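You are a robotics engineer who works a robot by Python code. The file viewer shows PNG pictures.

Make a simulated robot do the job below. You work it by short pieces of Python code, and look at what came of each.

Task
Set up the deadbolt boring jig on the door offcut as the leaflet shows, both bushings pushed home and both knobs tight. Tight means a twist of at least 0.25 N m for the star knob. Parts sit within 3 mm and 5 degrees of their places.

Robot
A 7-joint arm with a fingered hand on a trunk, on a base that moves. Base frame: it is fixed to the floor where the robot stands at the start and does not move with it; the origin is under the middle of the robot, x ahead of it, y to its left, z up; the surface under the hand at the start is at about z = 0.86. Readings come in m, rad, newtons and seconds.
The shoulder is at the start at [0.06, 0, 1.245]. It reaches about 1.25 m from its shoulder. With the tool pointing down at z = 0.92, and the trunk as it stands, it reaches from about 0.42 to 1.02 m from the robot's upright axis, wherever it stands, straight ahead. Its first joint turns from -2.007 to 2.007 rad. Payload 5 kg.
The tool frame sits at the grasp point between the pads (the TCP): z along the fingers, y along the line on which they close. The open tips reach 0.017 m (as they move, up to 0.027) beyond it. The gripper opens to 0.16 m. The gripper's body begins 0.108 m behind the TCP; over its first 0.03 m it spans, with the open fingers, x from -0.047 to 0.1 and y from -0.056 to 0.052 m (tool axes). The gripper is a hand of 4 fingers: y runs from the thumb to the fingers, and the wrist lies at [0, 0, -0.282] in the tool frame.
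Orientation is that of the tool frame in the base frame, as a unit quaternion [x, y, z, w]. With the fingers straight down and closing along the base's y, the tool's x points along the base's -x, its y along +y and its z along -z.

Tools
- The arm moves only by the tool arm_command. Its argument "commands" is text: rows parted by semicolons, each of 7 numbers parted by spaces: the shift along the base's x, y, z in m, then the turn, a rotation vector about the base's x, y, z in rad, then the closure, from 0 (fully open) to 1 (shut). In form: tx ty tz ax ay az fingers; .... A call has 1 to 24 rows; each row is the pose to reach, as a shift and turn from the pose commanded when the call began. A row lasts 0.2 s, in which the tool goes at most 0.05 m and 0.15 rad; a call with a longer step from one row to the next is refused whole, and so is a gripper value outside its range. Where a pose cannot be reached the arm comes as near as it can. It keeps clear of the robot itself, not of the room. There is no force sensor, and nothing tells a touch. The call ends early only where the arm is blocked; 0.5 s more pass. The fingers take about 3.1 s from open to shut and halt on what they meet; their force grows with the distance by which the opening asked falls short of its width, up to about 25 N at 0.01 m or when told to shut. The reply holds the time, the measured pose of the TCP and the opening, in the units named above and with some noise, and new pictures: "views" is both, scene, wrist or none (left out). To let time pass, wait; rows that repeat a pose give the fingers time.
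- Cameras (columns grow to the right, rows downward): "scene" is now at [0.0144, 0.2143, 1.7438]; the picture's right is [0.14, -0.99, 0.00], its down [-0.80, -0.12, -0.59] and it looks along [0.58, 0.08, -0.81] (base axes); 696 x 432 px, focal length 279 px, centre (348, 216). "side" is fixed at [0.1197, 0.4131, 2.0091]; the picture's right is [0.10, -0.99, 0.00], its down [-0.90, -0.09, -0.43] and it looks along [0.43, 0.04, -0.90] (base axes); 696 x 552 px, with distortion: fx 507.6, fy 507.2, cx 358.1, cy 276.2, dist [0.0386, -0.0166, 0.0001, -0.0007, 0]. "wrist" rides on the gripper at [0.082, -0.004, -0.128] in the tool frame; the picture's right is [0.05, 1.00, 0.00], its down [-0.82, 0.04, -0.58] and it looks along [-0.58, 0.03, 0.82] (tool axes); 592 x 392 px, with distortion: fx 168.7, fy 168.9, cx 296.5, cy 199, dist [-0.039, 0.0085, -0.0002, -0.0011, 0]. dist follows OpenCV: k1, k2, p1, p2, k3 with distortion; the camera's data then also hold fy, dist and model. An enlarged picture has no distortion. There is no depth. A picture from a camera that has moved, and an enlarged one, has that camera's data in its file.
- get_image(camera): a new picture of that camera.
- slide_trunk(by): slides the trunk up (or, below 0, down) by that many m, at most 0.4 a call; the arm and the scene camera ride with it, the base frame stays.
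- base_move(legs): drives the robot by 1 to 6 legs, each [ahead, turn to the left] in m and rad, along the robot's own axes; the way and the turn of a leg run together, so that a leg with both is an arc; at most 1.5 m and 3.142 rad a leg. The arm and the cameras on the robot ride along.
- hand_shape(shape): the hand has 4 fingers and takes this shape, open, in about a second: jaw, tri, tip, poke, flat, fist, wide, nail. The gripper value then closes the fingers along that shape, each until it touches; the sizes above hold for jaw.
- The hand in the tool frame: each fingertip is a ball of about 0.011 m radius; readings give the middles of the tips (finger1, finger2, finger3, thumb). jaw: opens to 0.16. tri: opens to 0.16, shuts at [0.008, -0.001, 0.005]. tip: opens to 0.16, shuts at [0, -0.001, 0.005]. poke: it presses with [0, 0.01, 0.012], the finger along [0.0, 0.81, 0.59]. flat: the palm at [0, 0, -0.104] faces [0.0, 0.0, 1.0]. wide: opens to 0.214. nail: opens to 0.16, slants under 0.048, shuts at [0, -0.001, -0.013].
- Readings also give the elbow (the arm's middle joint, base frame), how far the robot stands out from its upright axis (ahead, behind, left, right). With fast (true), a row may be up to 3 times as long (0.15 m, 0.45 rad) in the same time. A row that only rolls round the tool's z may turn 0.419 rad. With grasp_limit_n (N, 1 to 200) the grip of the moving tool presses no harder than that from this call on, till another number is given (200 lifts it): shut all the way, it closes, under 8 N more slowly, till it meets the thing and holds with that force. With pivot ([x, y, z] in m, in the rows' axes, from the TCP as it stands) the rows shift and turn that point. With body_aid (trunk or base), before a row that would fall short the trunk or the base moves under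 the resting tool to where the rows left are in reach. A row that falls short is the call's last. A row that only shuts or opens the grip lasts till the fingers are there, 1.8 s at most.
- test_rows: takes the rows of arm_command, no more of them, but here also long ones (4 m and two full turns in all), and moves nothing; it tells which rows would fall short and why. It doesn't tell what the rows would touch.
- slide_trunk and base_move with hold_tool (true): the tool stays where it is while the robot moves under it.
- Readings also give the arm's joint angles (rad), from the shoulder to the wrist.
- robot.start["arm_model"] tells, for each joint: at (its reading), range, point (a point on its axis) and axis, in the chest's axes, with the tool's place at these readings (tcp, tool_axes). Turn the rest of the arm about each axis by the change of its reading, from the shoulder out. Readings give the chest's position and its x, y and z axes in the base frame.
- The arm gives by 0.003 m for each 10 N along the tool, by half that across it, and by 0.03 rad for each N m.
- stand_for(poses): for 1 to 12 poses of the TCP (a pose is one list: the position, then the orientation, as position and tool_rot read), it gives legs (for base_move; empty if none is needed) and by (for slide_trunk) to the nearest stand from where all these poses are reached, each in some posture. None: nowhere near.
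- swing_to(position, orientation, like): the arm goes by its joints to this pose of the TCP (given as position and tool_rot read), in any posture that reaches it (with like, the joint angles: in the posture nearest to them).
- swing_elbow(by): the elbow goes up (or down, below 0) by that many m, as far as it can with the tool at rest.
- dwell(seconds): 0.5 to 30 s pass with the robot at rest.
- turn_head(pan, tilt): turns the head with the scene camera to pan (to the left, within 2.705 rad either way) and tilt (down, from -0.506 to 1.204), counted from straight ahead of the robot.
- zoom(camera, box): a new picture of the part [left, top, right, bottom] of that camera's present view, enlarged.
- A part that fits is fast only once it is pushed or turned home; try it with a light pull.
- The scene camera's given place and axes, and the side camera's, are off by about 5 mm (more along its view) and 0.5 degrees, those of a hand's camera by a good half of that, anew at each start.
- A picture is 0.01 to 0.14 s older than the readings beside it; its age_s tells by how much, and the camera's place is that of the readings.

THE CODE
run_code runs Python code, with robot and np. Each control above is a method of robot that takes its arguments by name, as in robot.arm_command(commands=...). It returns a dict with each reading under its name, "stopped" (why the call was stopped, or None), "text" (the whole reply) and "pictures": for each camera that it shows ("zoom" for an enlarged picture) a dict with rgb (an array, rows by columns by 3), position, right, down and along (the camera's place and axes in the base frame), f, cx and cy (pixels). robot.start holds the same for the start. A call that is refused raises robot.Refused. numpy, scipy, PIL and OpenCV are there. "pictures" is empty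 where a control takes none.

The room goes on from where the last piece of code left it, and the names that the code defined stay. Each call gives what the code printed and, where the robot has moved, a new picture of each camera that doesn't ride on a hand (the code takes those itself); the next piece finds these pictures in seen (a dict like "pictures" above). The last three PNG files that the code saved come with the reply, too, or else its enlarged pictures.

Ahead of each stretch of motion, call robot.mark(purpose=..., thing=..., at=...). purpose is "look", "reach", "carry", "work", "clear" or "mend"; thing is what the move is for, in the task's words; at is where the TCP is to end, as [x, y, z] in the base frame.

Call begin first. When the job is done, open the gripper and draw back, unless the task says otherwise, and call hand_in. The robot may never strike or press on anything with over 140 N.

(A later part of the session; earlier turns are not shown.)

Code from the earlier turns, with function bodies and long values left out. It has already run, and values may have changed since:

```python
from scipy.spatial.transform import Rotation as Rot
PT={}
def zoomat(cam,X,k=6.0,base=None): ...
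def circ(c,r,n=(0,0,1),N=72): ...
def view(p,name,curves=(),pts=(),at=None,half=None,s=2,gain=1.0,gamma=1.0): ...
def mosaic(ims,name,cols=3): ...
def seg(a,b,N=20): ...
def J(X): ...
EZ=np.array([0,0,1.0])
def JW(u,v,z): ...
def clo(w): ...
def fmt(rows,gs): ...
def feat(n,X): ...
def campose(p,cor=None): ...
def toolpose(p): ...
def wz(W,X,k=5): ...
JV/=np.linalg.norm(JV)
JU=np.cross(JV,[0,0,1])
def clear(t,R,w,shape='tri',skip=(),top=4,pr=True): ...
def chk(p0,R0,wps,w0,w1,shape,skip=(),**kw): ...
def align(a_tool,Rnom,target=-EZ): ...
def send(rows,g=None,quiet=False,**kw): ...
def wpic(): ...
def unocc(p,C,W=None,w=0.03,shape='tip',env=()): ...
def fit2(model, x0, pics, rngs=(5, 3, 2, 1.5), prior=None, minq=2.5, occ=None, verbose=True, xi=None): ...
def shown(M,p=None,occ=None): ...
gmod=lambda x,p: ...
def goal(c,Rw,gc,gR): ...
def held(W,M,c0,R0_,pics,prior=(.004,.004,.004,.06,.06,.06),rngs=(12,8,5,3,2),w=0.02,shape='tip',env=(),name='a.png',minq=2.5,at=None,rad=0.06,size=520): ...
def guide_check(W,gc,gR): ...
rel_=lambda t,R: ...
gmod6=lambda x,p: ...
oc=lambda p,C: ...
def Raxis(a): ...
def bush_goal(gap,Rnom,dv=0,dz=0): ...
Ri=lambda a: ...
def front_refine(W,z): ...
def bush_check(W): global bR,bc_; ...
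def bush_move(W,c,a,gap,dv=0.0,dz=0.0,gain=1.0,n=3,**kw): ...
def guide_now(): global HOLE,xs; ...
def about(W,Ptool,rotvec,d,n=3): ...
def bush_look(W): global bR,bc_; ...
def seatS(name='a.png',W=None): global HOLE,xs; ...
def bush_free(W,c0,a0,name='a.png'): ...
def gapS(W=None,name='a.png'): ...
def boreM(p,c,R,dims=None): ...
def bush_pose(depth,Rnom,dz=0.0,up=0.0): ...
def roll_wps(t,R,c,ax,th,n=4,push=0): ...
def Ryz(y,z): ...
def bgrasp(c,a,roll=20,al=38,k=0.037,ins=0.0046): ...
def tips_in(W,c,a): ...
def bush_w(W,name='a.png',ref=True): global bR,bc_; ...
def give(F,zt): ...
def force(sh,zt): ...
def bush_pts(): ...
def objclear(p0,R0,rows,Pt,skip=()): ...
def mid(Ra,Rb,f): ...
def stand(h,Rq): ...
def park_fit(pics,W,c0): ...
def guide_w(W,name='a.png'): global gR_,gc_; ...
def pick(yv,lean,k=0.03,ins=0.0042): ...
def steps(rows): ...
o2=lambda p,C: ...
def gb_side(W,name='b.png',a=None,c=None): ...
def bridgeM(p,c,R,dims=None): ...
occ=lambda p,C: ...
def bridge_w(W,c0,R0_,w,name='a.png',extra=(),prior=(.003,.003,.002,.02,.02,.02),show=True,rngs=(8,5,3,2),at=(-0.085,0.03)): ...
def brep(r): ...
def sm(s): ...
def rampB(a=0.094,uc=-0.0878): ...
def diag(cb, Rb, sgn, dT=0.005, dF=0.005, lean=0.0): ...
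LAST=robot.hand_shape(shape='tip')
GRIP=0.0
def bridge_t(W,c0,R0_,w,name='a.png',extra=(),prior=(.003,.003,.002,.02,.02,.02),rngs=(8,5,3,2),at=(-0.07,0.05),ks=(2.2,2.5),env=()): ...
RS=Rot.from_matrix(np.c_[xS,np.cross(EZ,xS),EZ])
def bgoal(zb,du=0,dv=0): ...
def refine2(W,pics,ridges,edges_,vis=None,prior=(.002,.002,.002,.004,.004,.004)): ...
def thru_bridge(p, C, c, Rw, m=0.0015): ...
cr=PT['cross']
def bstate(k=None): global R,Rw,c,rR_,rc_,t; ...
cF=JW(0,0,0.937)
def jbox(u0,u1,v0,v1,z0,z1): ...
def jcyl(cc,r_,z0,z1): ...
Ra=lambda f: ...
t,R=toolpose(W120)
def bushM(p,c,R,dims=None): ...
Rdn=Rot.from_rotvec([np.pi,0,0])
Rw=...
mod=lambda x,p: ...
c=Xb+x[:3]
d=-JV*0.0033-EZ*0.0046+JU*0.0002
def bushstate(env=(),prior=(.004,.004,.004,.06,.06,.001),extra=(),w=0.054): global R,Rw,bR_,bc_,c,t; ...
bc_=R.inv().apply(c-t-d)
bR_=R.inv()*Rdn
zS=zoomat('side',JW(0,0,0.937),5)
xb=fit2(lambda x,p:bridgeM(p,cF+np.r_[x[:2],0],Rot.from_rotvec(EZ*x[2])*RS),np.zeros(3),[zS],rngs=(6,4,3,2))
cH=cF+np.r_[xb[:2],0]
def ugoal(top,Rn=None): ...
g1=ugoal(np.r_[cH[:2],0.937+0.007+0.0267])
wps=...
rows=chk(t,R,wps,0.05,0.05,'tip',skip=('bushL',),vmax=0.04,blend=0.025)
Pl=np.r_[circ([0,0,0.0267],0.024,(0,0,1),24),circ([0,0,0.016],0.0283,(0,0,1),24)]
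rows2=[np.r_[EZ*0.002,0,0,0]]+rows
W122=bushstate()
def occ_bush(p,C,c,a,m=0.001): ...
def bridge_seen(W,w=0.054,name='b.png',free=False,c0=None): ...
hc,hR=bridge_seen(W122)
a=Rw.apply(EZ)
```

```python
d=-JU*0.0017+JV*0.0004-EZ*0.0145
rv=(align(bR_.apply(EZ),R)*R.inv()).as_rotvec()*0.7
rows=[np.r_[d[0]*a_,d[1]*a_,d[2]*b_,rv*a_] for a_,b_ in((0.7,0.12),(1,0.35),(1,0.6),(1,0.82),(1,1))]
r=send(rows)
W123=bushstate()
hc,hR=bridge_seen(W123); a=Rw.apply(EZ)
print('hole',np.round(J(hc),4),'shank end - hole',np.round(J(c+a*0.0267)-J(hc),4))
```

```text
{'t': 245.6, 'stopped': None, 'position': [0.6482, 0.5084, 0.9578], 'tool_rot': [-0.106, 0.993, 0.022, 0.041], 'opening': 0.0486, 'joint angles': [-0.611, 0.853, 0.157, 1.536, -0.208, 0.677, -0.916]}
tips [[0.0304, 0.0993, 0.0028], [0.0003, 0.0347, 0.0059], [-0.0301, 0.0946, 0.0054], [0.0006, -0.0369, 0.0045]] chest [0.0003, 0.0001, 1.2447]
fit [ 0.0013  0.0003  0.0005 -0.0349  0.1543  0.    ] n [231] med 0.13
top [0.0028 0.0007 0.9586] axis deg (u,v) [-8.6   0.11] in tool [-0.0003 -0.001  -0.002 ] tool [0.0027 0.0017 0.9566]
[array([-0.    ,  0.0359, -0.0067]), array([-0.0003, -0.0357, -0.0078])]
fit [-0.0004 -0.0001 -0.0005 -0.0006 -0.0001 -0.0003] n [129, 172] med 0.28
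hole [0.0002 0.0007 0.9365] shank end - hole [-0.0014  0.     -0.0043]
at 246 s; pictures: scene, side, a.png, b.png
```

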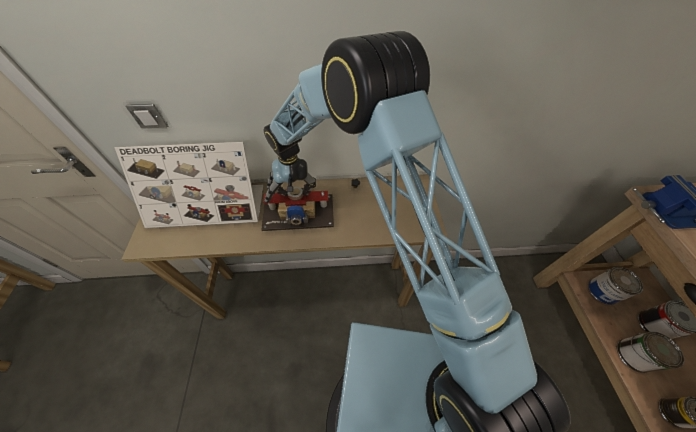

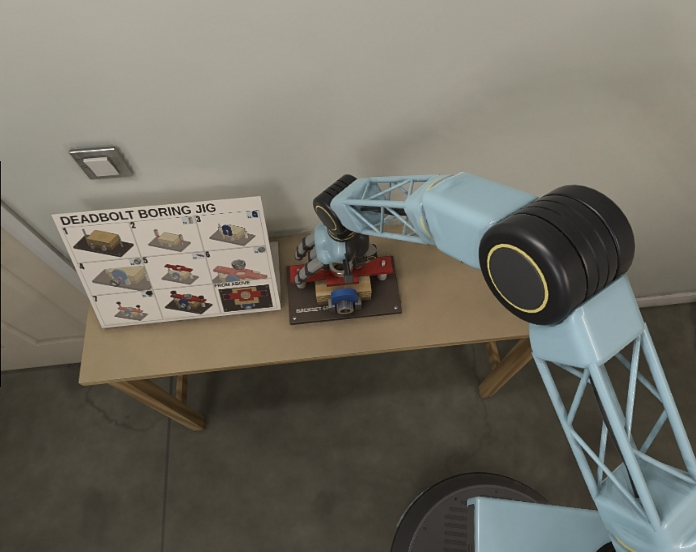

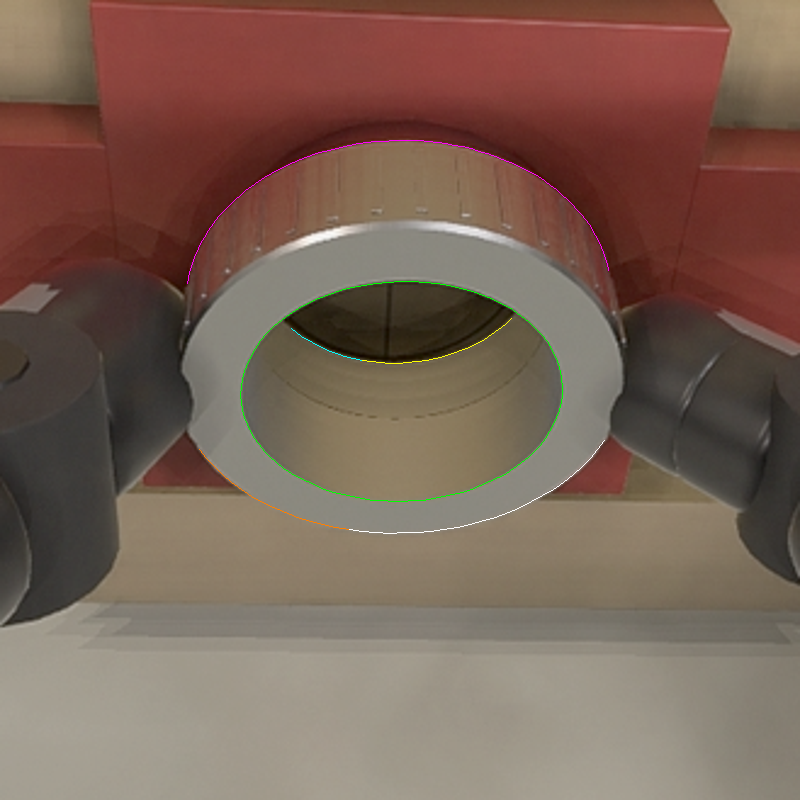

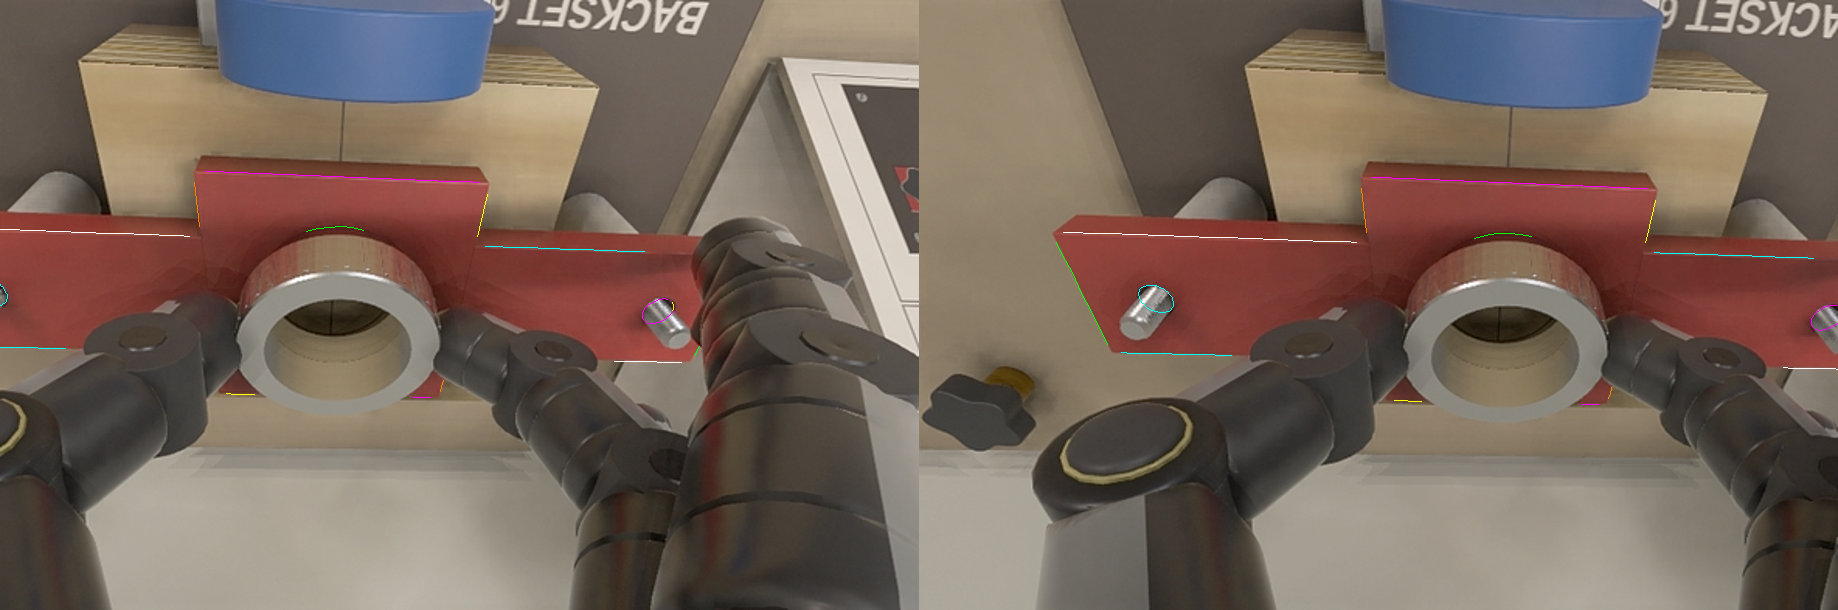

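```python
robot.mark(purpose='mend',thing='large bushing',at=[float(x) for x in t-JU*0.002])
d=-JU*0.0019+EZ*0.002; rv=-JV*np.radians(4.5)
print('test', np.degrees((Rot.from_rotvec(rv).apply(a))@JU))
rows=[np.r_[d*a_,rv*a_] for a_ in(0.35,0.75,1)]
r=send(rows)
W124=bushstate(prior=(.004,.004,.004,.15,.15,.001))
hc,hR=bridge_seen(W124); a=Rw.apply(EZ)
print('hole',np.round(J(hc),4),'shank end - hole',np.round(J(c+a*0.0267)-J(hc),4),'pinch',np.round(J(c+a*0.007)-J(hc),4))
```

```text
test -4.130536734410999
{'t': 246.5, 'stopped': None, 'position': [0.6446, 0.507, 0.9578], 'tool_rot': [-0.106, 0.991, 0.023, 0.076], 'opening': 0.0486, 'joint angles': [-0.653, 0.824, 0.113, 1.599, -0.244, 0.585, -0.864]}
tips [[0.0304, 0.0993, 0.0028], [0.0003, 0.0347, 0.0059], [-0.0301, 0.0946, 0.0054], [0.0006, -0.0369, 0.0045]] chest [-0.0, 0.0, 1.2446]
fit [-0.001  -0.0001 -0.0006  0.0311 -0.1515  0.    ] n [236] med 0.16
top [-0.0025  0.0005  0.9579] axis deg (u,v) [ 4.19 -0.24] in tool [ 0.0007 -0.0009 -0.0015] tool [-0.0015  0.0014  0.9565]
[array([ 0.0014,  0.0358, -0.0062]), array([ 0.0012, -0.0358, -0.007 ])]
fit [-0.001  -0.0003 -0.0005 -0.0005  0.      0.0006] n [144, 163] med 0.25
hole [-0.0003  0.0006  0.9365] shank end - hole [-0.0002 -0.0002 -0.0052] pinch [-0.0016 -0.0001  0.0144]
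at 246 s; pictures: scene, side, a.png, b.png
```

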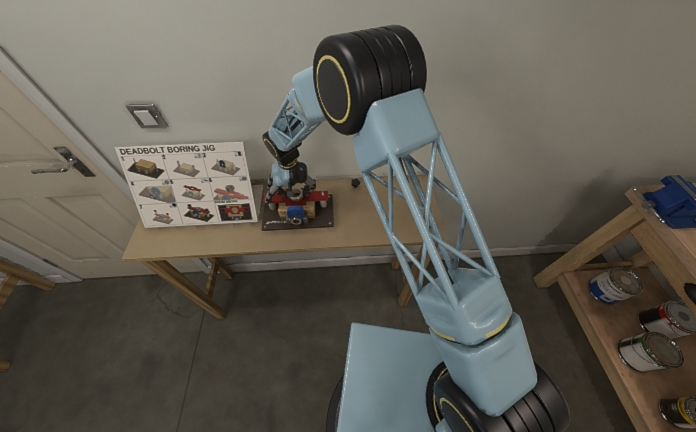

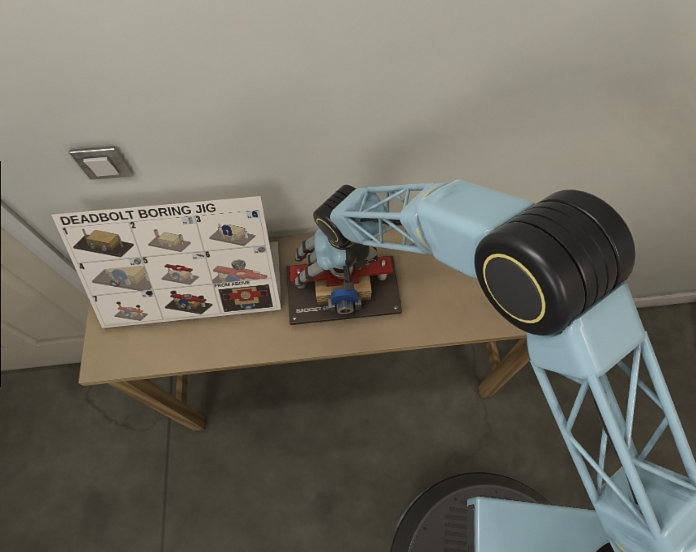

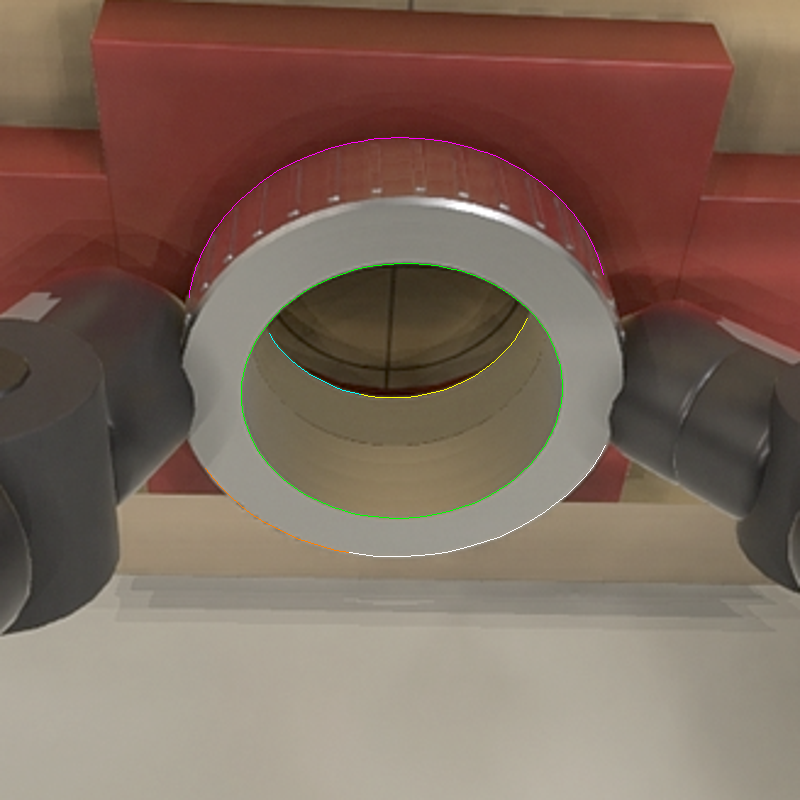

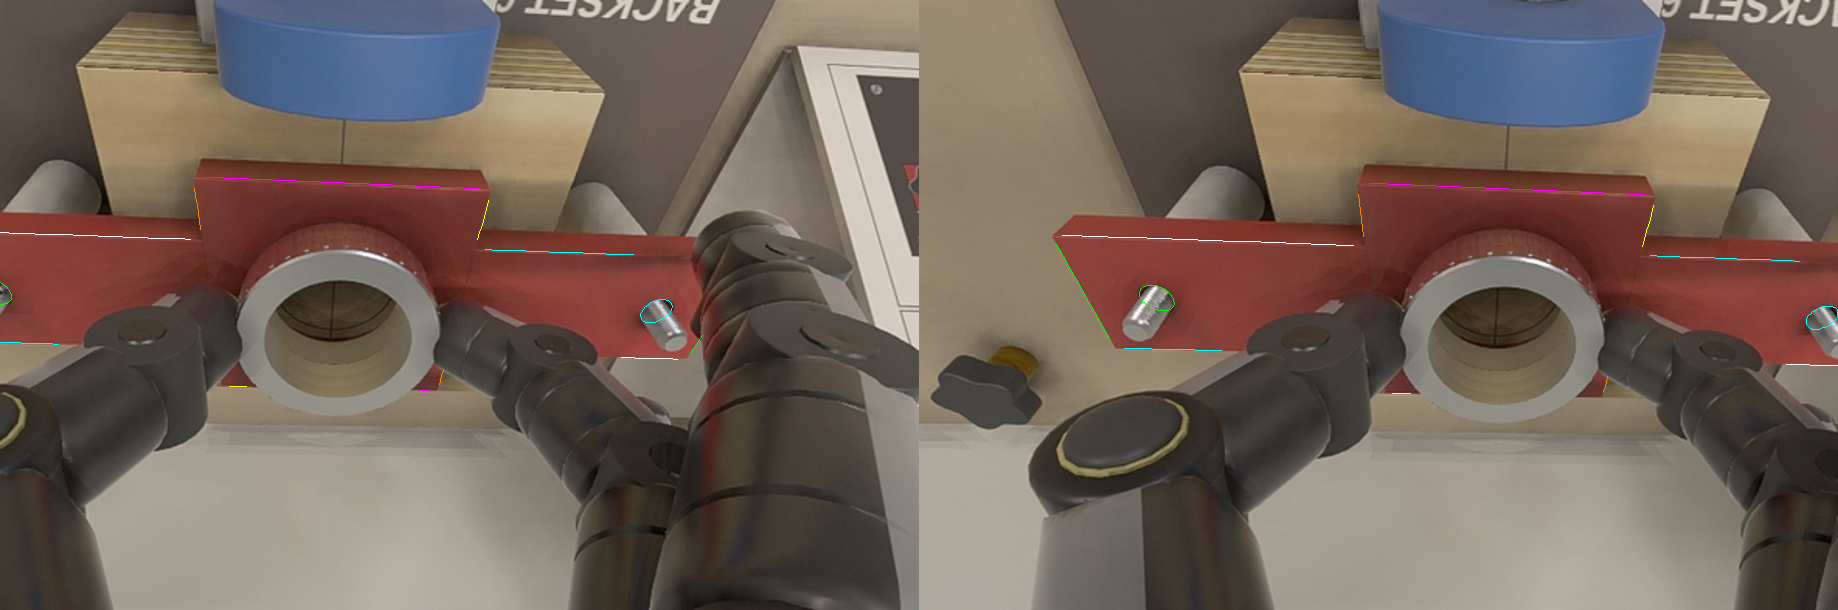

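```python
robot.mark(purpose='carry',thing='large bushing',at=[float(x) for x in t+JU*0.001])
rv=JV*np.radians(4.0); piv=hc-EZ*0.003; d=piv+Rot.from_rotvec(rv).apply(t-piv)-t-JU*0.0005; print(np.round(d,4))
rows=[np.r_[d*a_,rv*a_] for a_ in(0.5,1,1)]
r=send(rows,[GRIP,GRIP,clo(0.066)])
bc_=(Rot.from_rotvec(rv)*R).inv().apply(hc+EZ*0.018-(t+d)); bR_=(Rot.from_rotvec(rv)*R).inv()*Rdn
W125=bushstate(prior=(.004,.004,.006,.1,.1,.001),w=0.066)
hc,hR=bridge_seen(W125,w=0.066); a=Rw.apply(EZ)
print('hole',np.round(J(hc),4),'shoulder - hole',np.round(J(c+a*0.0157)-J(hc),4))
```

```text
[0.0011 0.0002 0.    ]
{'t': 248.5, 'stopped': None, 'position': [0.6463, 0.5081, 0.9575], 'tool_rot': [-0.104, 0.993, 0.02, 0.044], 'opening': 0.0669, 'joint angles': [-0.616, 0.848, 0.155, 1.545, -0.215, 0.67, -0.906]}
tips [[0.0298, 0.1254, -0.0148], [-0.0001, 0.0426, 0.0066], [-0.0304, 0.1248, -0.0153], [0.0, -0.0466, 0.0049]] chest [0.0001, -0.0001, 1.2446]
fit [-0.0001  0.0003 -0.002  -0.0036  0.0053 -0.    ] n [208] med 0.13
top [-0.001   0.0027  0.9517] axis deg (u,v) [-0.08 -0.07] in tool [ 0.0004 -0.0006  0.004 ] tool [-0.001   0.0031  0.9558]
[array([ 0.0007,  0.0432, -0.0012]), array([ 0.0005, -0.046 , -0.0023])]
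fit [-0.0014  0.0008 -0.001  -0.0006 -0.0009 -0.0009] n [157, 172] med 0.32
hole [-0.0005  0.0018  0.936 ] shoulder - hole [-0.0005  0.0008  0.    ]
at 249 s; pictures: scene, side, a.png, b.png
```

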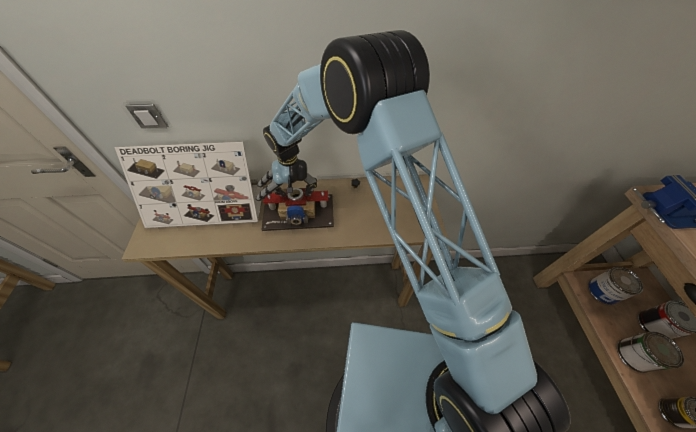

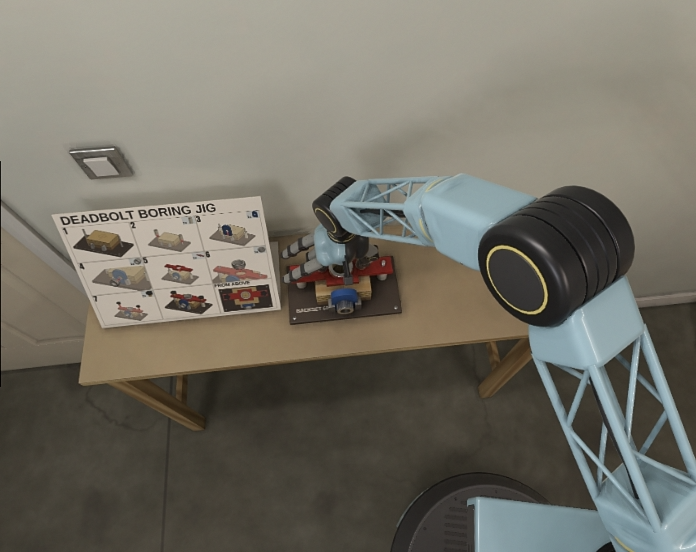

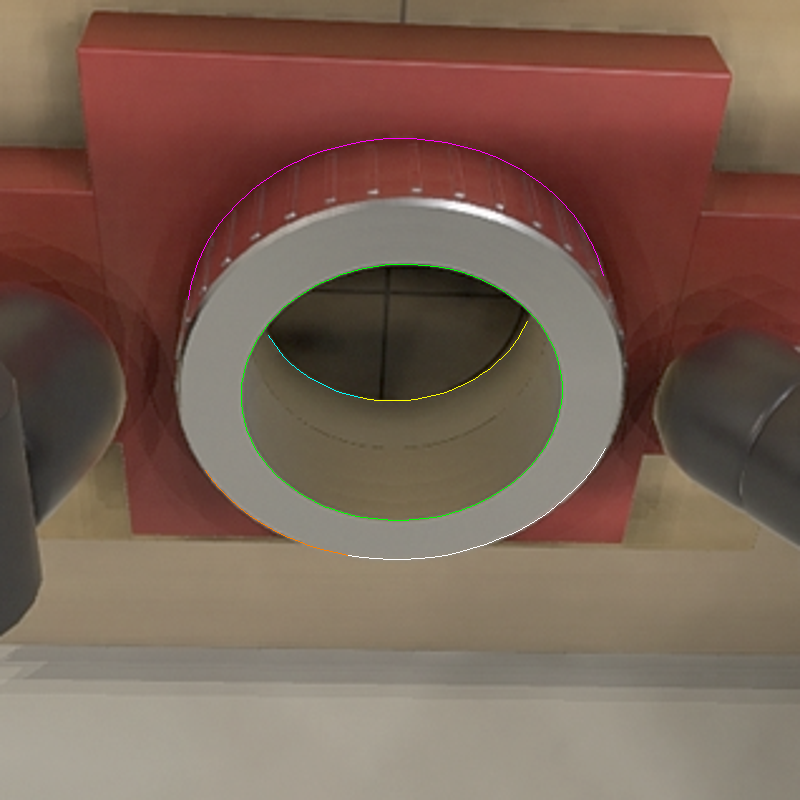

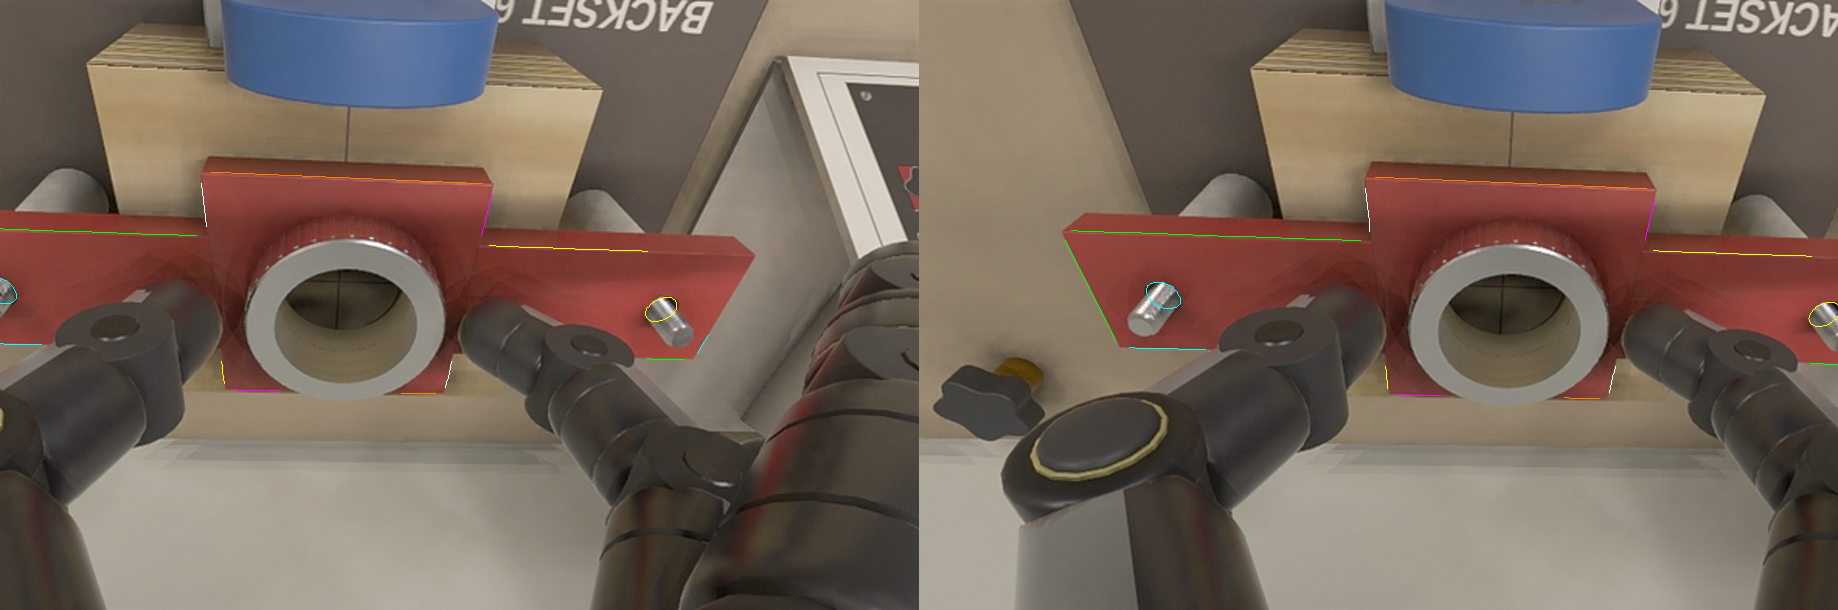

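```python
cB=c.copy()
tgP=cB+EZ*0.0165-R.apply([0,-0.001,0.005]); d=tgP-t; print(np.round(d,4))
robot.mark(purpose='work',thing='large bushing',at=[float(x) for x in tgP-EZ*0.004])
rows=[np.r_[d*a_,0,0,0] for a_ in(0.4,0.9,1.05,1.05)]
r=send(rows,[clo(0.066),clo(0.060),clo(0.048),clo(0.028)])
W126=wpic(); t,R=toolpose(W126); bc_=R.inv().apply(cB-t); bR_=R.inv()*Rdn
W126=bushstate(prior=(.004,.004,.006,.01,.01,.001),w=0.028)
```

```text
[-0.0005  0.0003  0.0175]
{'t': 250.9, 'stopped': None, 'position': [0.6452, 0.5081, 0.9748], 'tool_rot': [-0.104, 0.993, 0.02, 0.044], 'opening': 0.0272, 'joint angles': [-0.613, 0.824, 0.161, 1.546, -0.211, 0.693, -0.909]}
tips [[0.0298, 0.1254, -0.0148], [0.0002, 0.024, 0.006], [-0.0301, 0.1193, -0.01], [0.0004, -0.0271, 0.0039]] chest [0.0001, -0.0001, 1.2446]
fit [ 0.0007 -0.0008  0.0006 -0.0031  0.0024 -0.    ] n [170] med 0.1
top [-0.0005  0.0018  0.9523] axis deg (u,v) [-0.17 -0.14] in tool [ 0.0014 -0.001   0.0221] tool [-0.001   0.0021  0.9745]
[array([-0.0002,  0.0245,  0.0169]), array([-0.0006, -0.0267,  0.0174])]
at 251 s; pictures: scene, side, a.png
```

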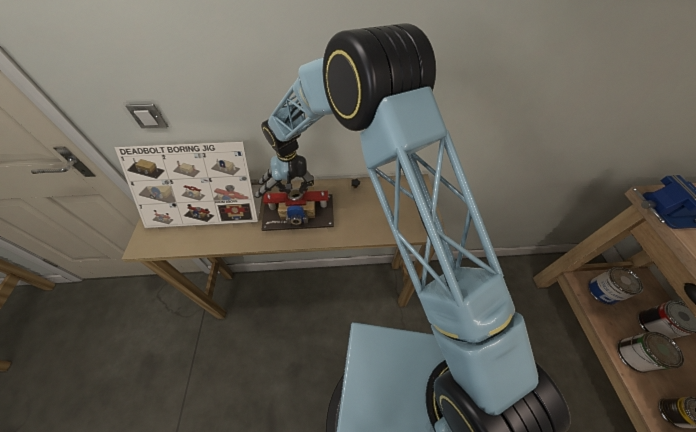

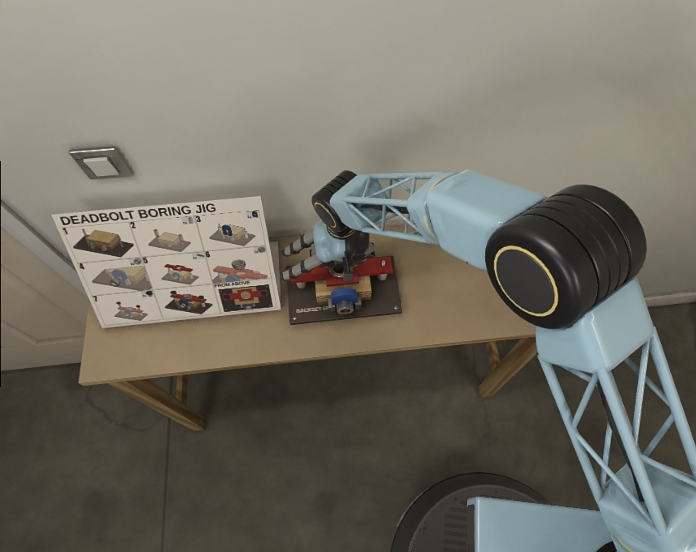

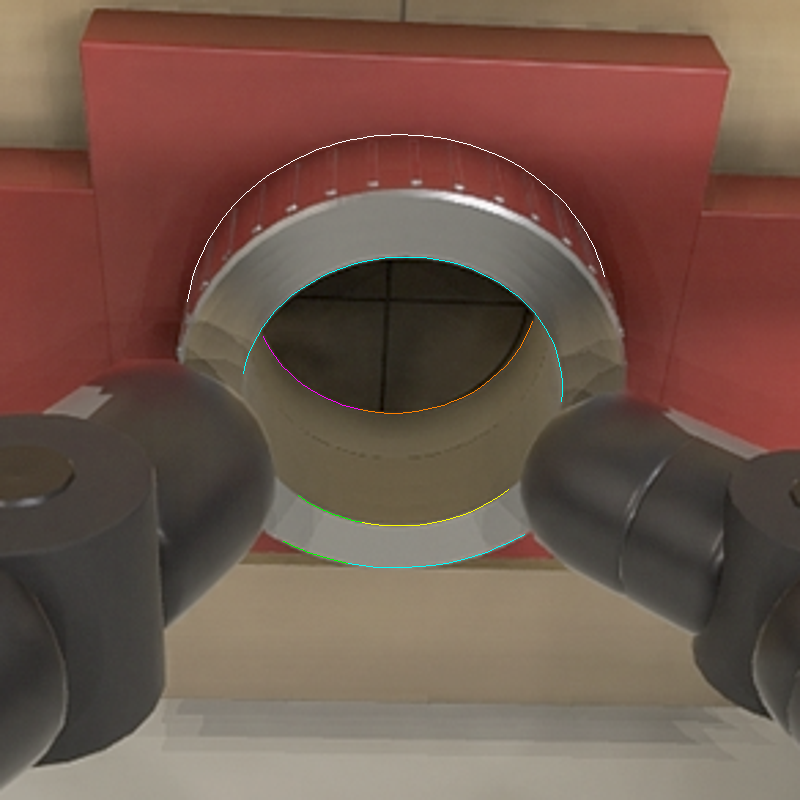

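```python
p0=np.array(LAST['position']); d=JV*0.0011-EZ*0.0165
rows=[np.r_[d[0]*a_,d[1]*a_,d[2]*b_,0,0,0] for a_,b_ in((1,0.22),(1,0.48),(1,0.76),(1,1),(1,1))]
r=send(rows); sh=np.array(r['position'])-(p0+d); print('short',np.round(sh,4),'force',np.round(force(sh,R.apply(EZ)),1))
bc_=bc_+[0,0,-0.007]
W127=bushstate(prior=(.004,.004,.006,.02,.02,.001),w=0.028)
hc,hR=bridge_seen(W127,w=0.028); a=Rw.apply(EZ)
print('hole',np.round(J(hc),4),'shoulder - hole',np.round(J(c+a*0.0157)-J(hc),4))
```

```text
{'t': 252.4, 'stopped': None, 'position': [0.6462, 0.5098, 0.9696], 'tool_rot': [-0.105, 0.993, 0.024, 0.044], 'opening': 0.0312, 'joint angles': [-0.611, 0.834, 0.162, 1.545, -0.211, 0.679, -0.909]}
tips [[0.0303, 0.123, -0.0131], [-0.0003, 0.0244, 0.0056], [-0.0301, 0.1193, -0.01], [0.0005, -0.0255, 0.0024]] chest [-0.0012, 0.0004, 1.2446]
short [0.0012 0.0006 0.0113] force [11.2  6.  38.4]
fit [ 0.0003 -0.0013 -0.0008 -0.0069  0.0015  0.    ] n [166] med 0.11
top [0.0001 0.0013 0.9529] axis deg (u,v) [-0.18 -0.14] in tool [ 0.0015 -0.0023  0.0158] tool [0.0001 0.003  0.9688]
[array([0.0008, 0.0263, 0.0113]), array([-0.0002, -0.0237,  0.0126])]
fit [-0.     -0.0002  0.     -0.0013  0.0009  0.0004] n [160, 171] med 0.18
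hole [0.0006 0.0005 0.937 ] shoulder - hole [-0.0006  0.0008  0.0001]
at 252 s; pictures: scene, side, a.png, b.png
```

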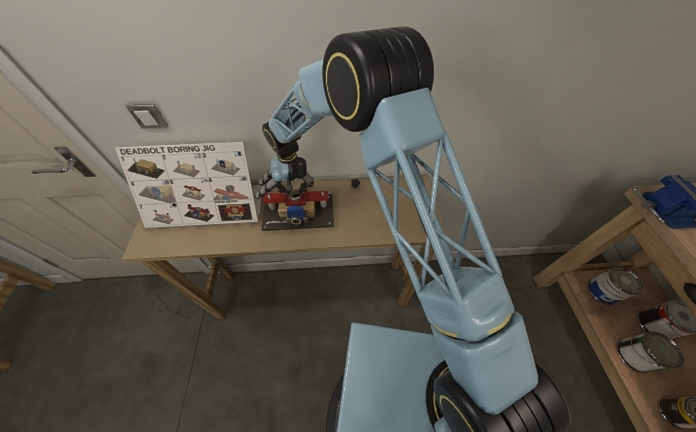

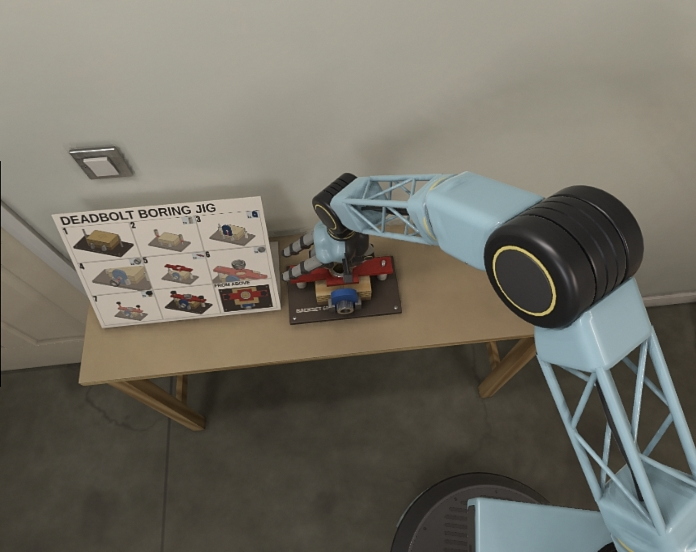

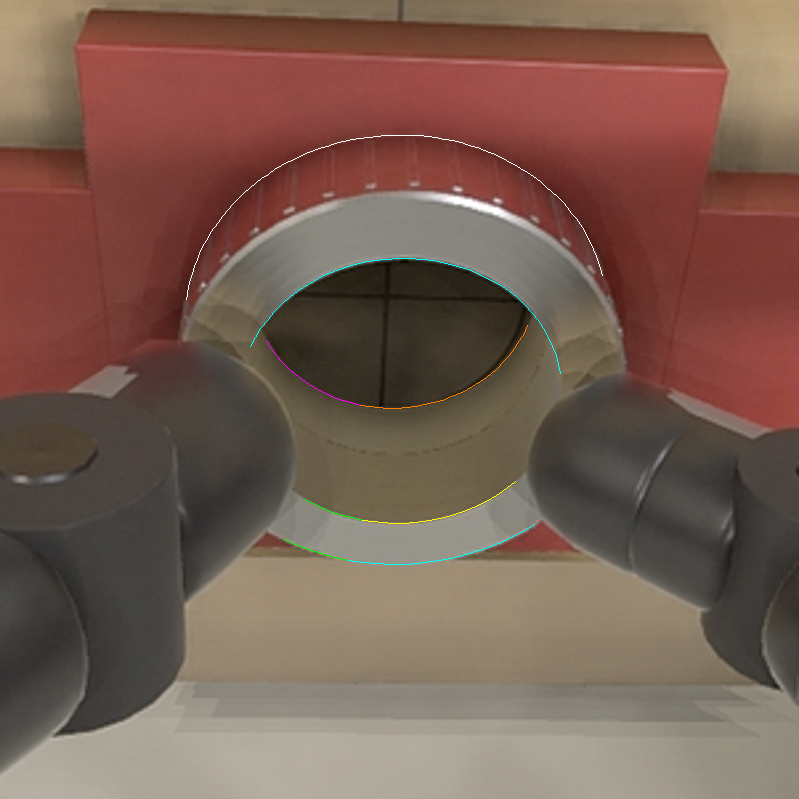

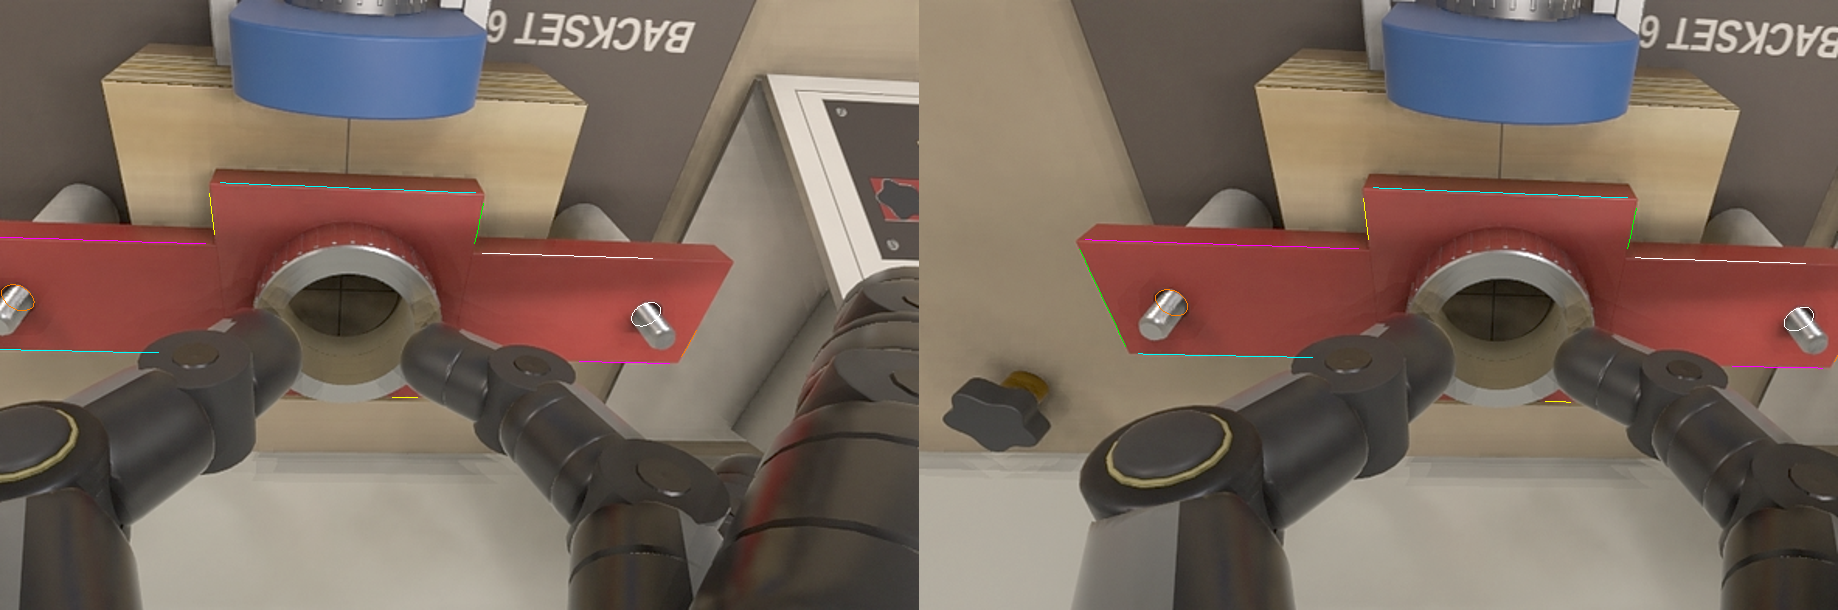

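```python
cB=c.copy(); pc_=p0+d   # commanded place in reading terms
off=np.array(r['position'])-t   # reading minus camera-derived
tgQ=cB-EZ*0.0028-R.apply([0,-0.001,0.005])+off; dq=tgQ-pc_; print(np.round(dq,4))
up=np.r_[dq[:2]*0.5,0.015]
rows=[np.r_[up*0.55,0,0,0],np.r_[up,0,0,0],np.r_[up,0,0,0],np.r_[up*0.6+dq*0.4,0,0,0],np.r_[up*0.15+dq*0.85,0,0,0],np.r_[dq,0,0,0]]
r=send(rows,[clo(0.028),clo(0.04),clo(0.066),clo(0.066),clo(0.066),clo(0.066)])
W128=wpic(); t,R=toolpose(W128); bc_=R.inv().apply(cB-t); bR_=R.inv()*Rdn
W128=bushstate(prior=(.004,.004,.006,.02,.02,.001),w=0.066)
hc,hR=bridge_seen(W128,w=0.066); a=Rw.apply(EZ)
print('hole',np.round(J(hc),4),'shoulder - hole',np.round(J(c+a*0.0157)-J(hc),4),'short',np.round(np.array(r['position'])-tgQ,4))
```

```text
[ 0.0009 -0.0004 -0.0024]
{'t': 255.0, 'stopped': None, 'position': [0.6462, 0.5093, 0.9575], 'tool_rot': [-0.105, 0.993, 0.019, 0.043], 'opening': 0.065, 'joint angles': [-0.618, 0.85, 0.157, 1.541, -0.22, 0.674, -0.901]}
tips [[0.0302, 0.1246, -0.0146], [0.0001, 0.0426, 0.0062], [-0.0306, 0.1238, -0.0156], [0.0006, -0.0456, 0.0039]] chest [0.0001, 0.0004, 1.2437]
fit [-0.0012 -0.0015 -0.0005 -0.0029  0.0006 -0.    ] n [208] med 0.14
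top [-0.0014  0.0001  0.9523] axis deg (u,v) [-0.07 -0.15] in tool [ 0.0001 -0.0017  0.0044] tool [-0.0017  0.0017  0.9567]
[array([ 0.0001,  0.0444, -0.0007]), array([-0.0005, -0.0439, -0.0007])]
fit [-0.0013 -0.0018 -0.0003 -0.0022 -0.0012 -0.0022] n [151, 184] med 0.29
hole [-0.001  -0.0008  0.9367] shoulder - hole [-0.0005  0.0008 -0.    ] short [0.0003 0.0005 0.0016]
at 255 s; pictures: scene, side, a.png, b.png
```

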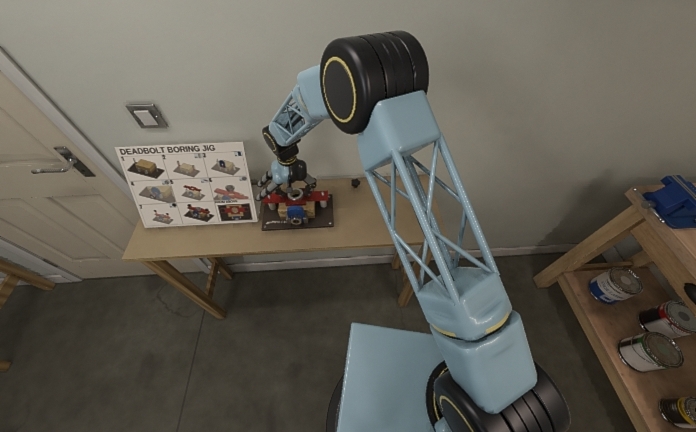

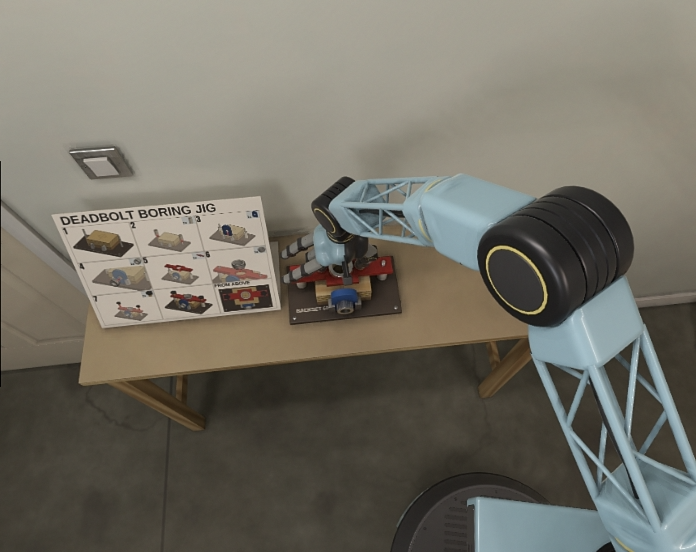

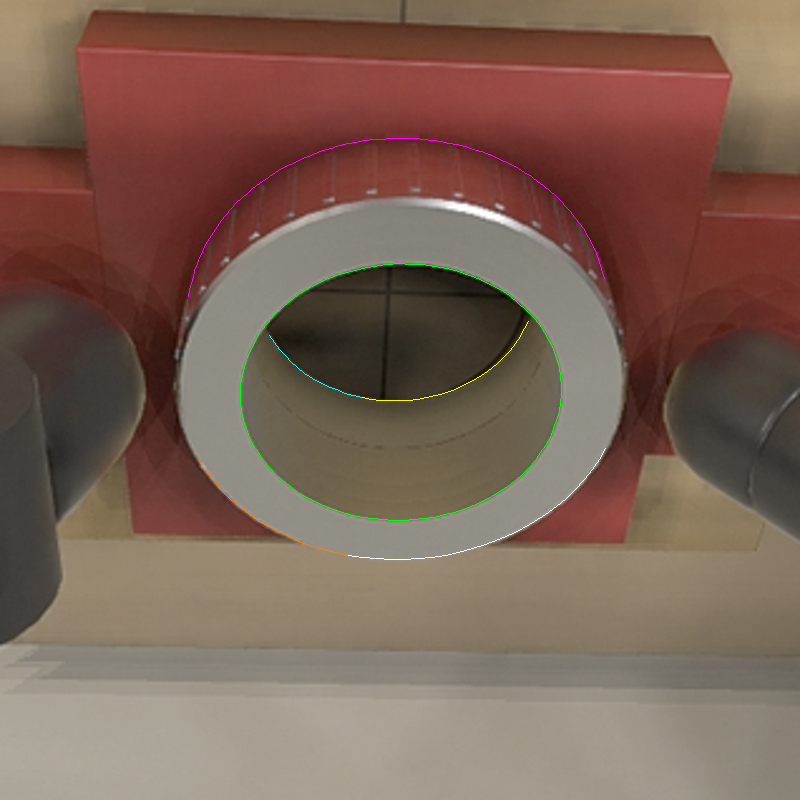

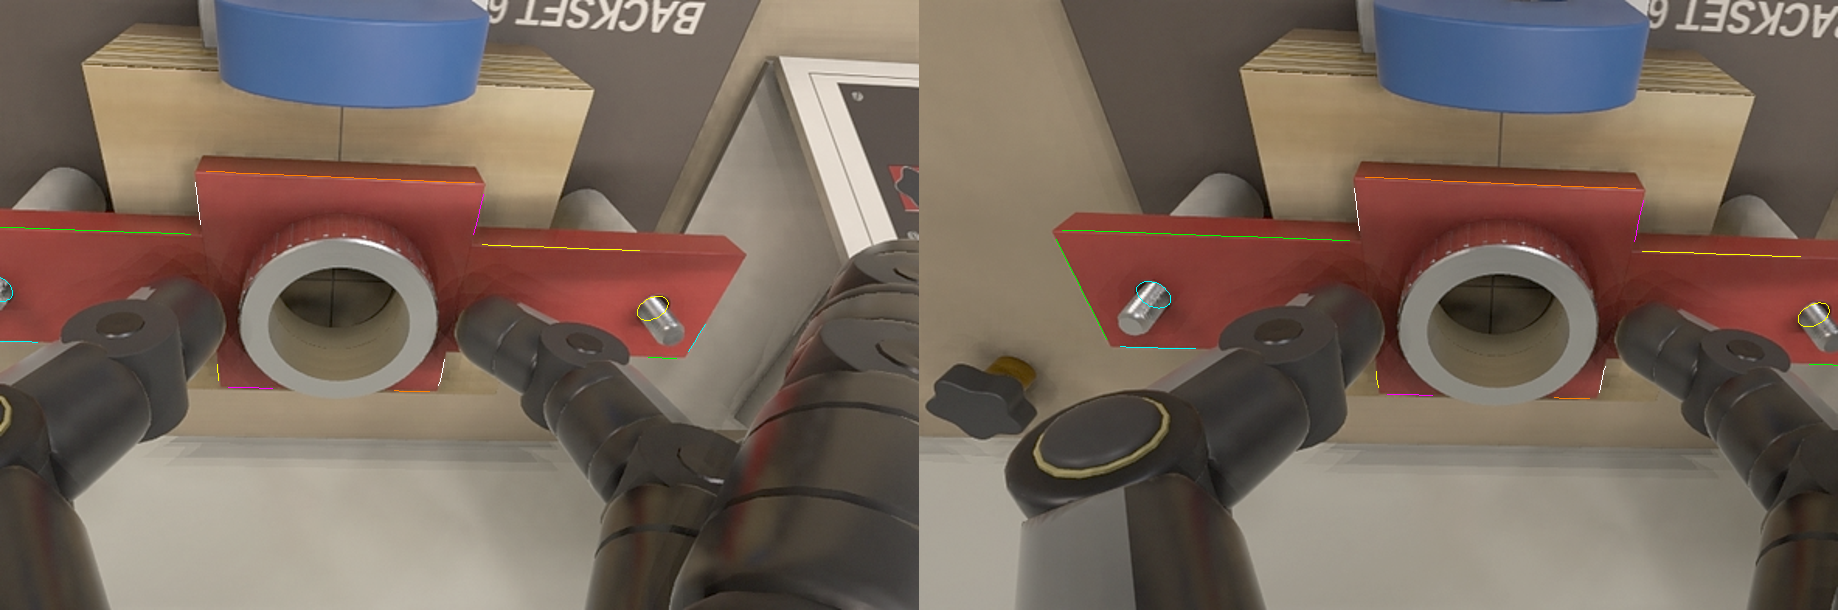

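```python
rv=-JU*np.radians(2.2); print(np.round(Rot.from_rotvec(rv).apply(JV*0.04)[2],4))
d=-EZ*0.0018
r=send([np.r_[d,rv],np.r_[d,rv]],[clo(0.058),clo(0.046)],grasp_limit_n=12)
W129=bushstate(prior=(.004,.004,.006,.02,.02,.001),w=0.054)
def stud_gap(W,w=0.054):
    # height of the bridge's top against the offcut, both seen in the same picture
    global hc,hR,t,R,c,Rw
    zs=[wz(W,PT['blkFL'],6),wz(W,PT['blkFR'],6),wz(W,cr-JU*0.05,6)]
    refine2(W,zs,[seg(cr-0.056*JU,cr-0.047*JU,12)],feat('blkFL',PT['blkFL'])+feat('blkFR',PT['blkFR']))
    t,R=toolpose(W); c=t+R.apply(bc_); Rw=R*bR_
    hc,hR=bridge_seen(W,w=w,free=True); a=Rw.apply(EZ)
    print('hole',np.round(J(hc),4),'bridge tilt',np.round(hR.as_euler('xyz',degrees=True)[:2],2),'shoulder - hole',np.round(J(c+a*0.0157)-J(hc),4),'tool',np.round(J(t),4))
stud_gap(W129)
```

```text
-0.0015
{'t': 256.1, 'stopped': None, 'position': [0.6456, 0.5081, 0.9548], 'tool_rot': [-0.108, 0.993, 0.002, 0.044], 'opening': 0.0513, 'joint angles': [-0.642, 0.859, 0.136, 1.524, -0.236, 0.703, -0.881]}
tips [[0.0299, 0.1079, -0.0019], [0.0002, 0.0343, 0.0053], [-0.0309, 0.1071, -0.0018], [0.0001, -0.0379, 0.0038]] chest [0.0001, 0.0003, 1.2436]
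fit [ 0.0003  0.0001  0.0018  0.0347  0.0033 -0.    ] n [209] med 0.15
top [-0.0004  0.0004  0.9523] axis deg (u,v) [ 0.01 -0.01] in tool [-0.0004 -0.0017  0.0025] tool [-0.001   0.0022  0.9548]
[array([-0.0004,  0.036 , -0.003 ]), array([-0.0003, -0.0362, -0.0011])]
stop [-0.22  0.36 -0.12 -0.78  0.31 -0.77] n [25, 25, 25, 25, 8] cost 0.6
fit [-0.0011 -0.0007 -0.0004  0.0018 -0.0041 -0.0017] n [157, 167] med 0.28
hole [-0.0005  0.0002  0.9366] bridge tilt [0.25 0.05] shoulder - hole [-0.0001  0.0004 -0.0002] tool [-0.0012  0.0024  0.9546]
at 256 s; pictures: scene, side, a.png, b.png
```

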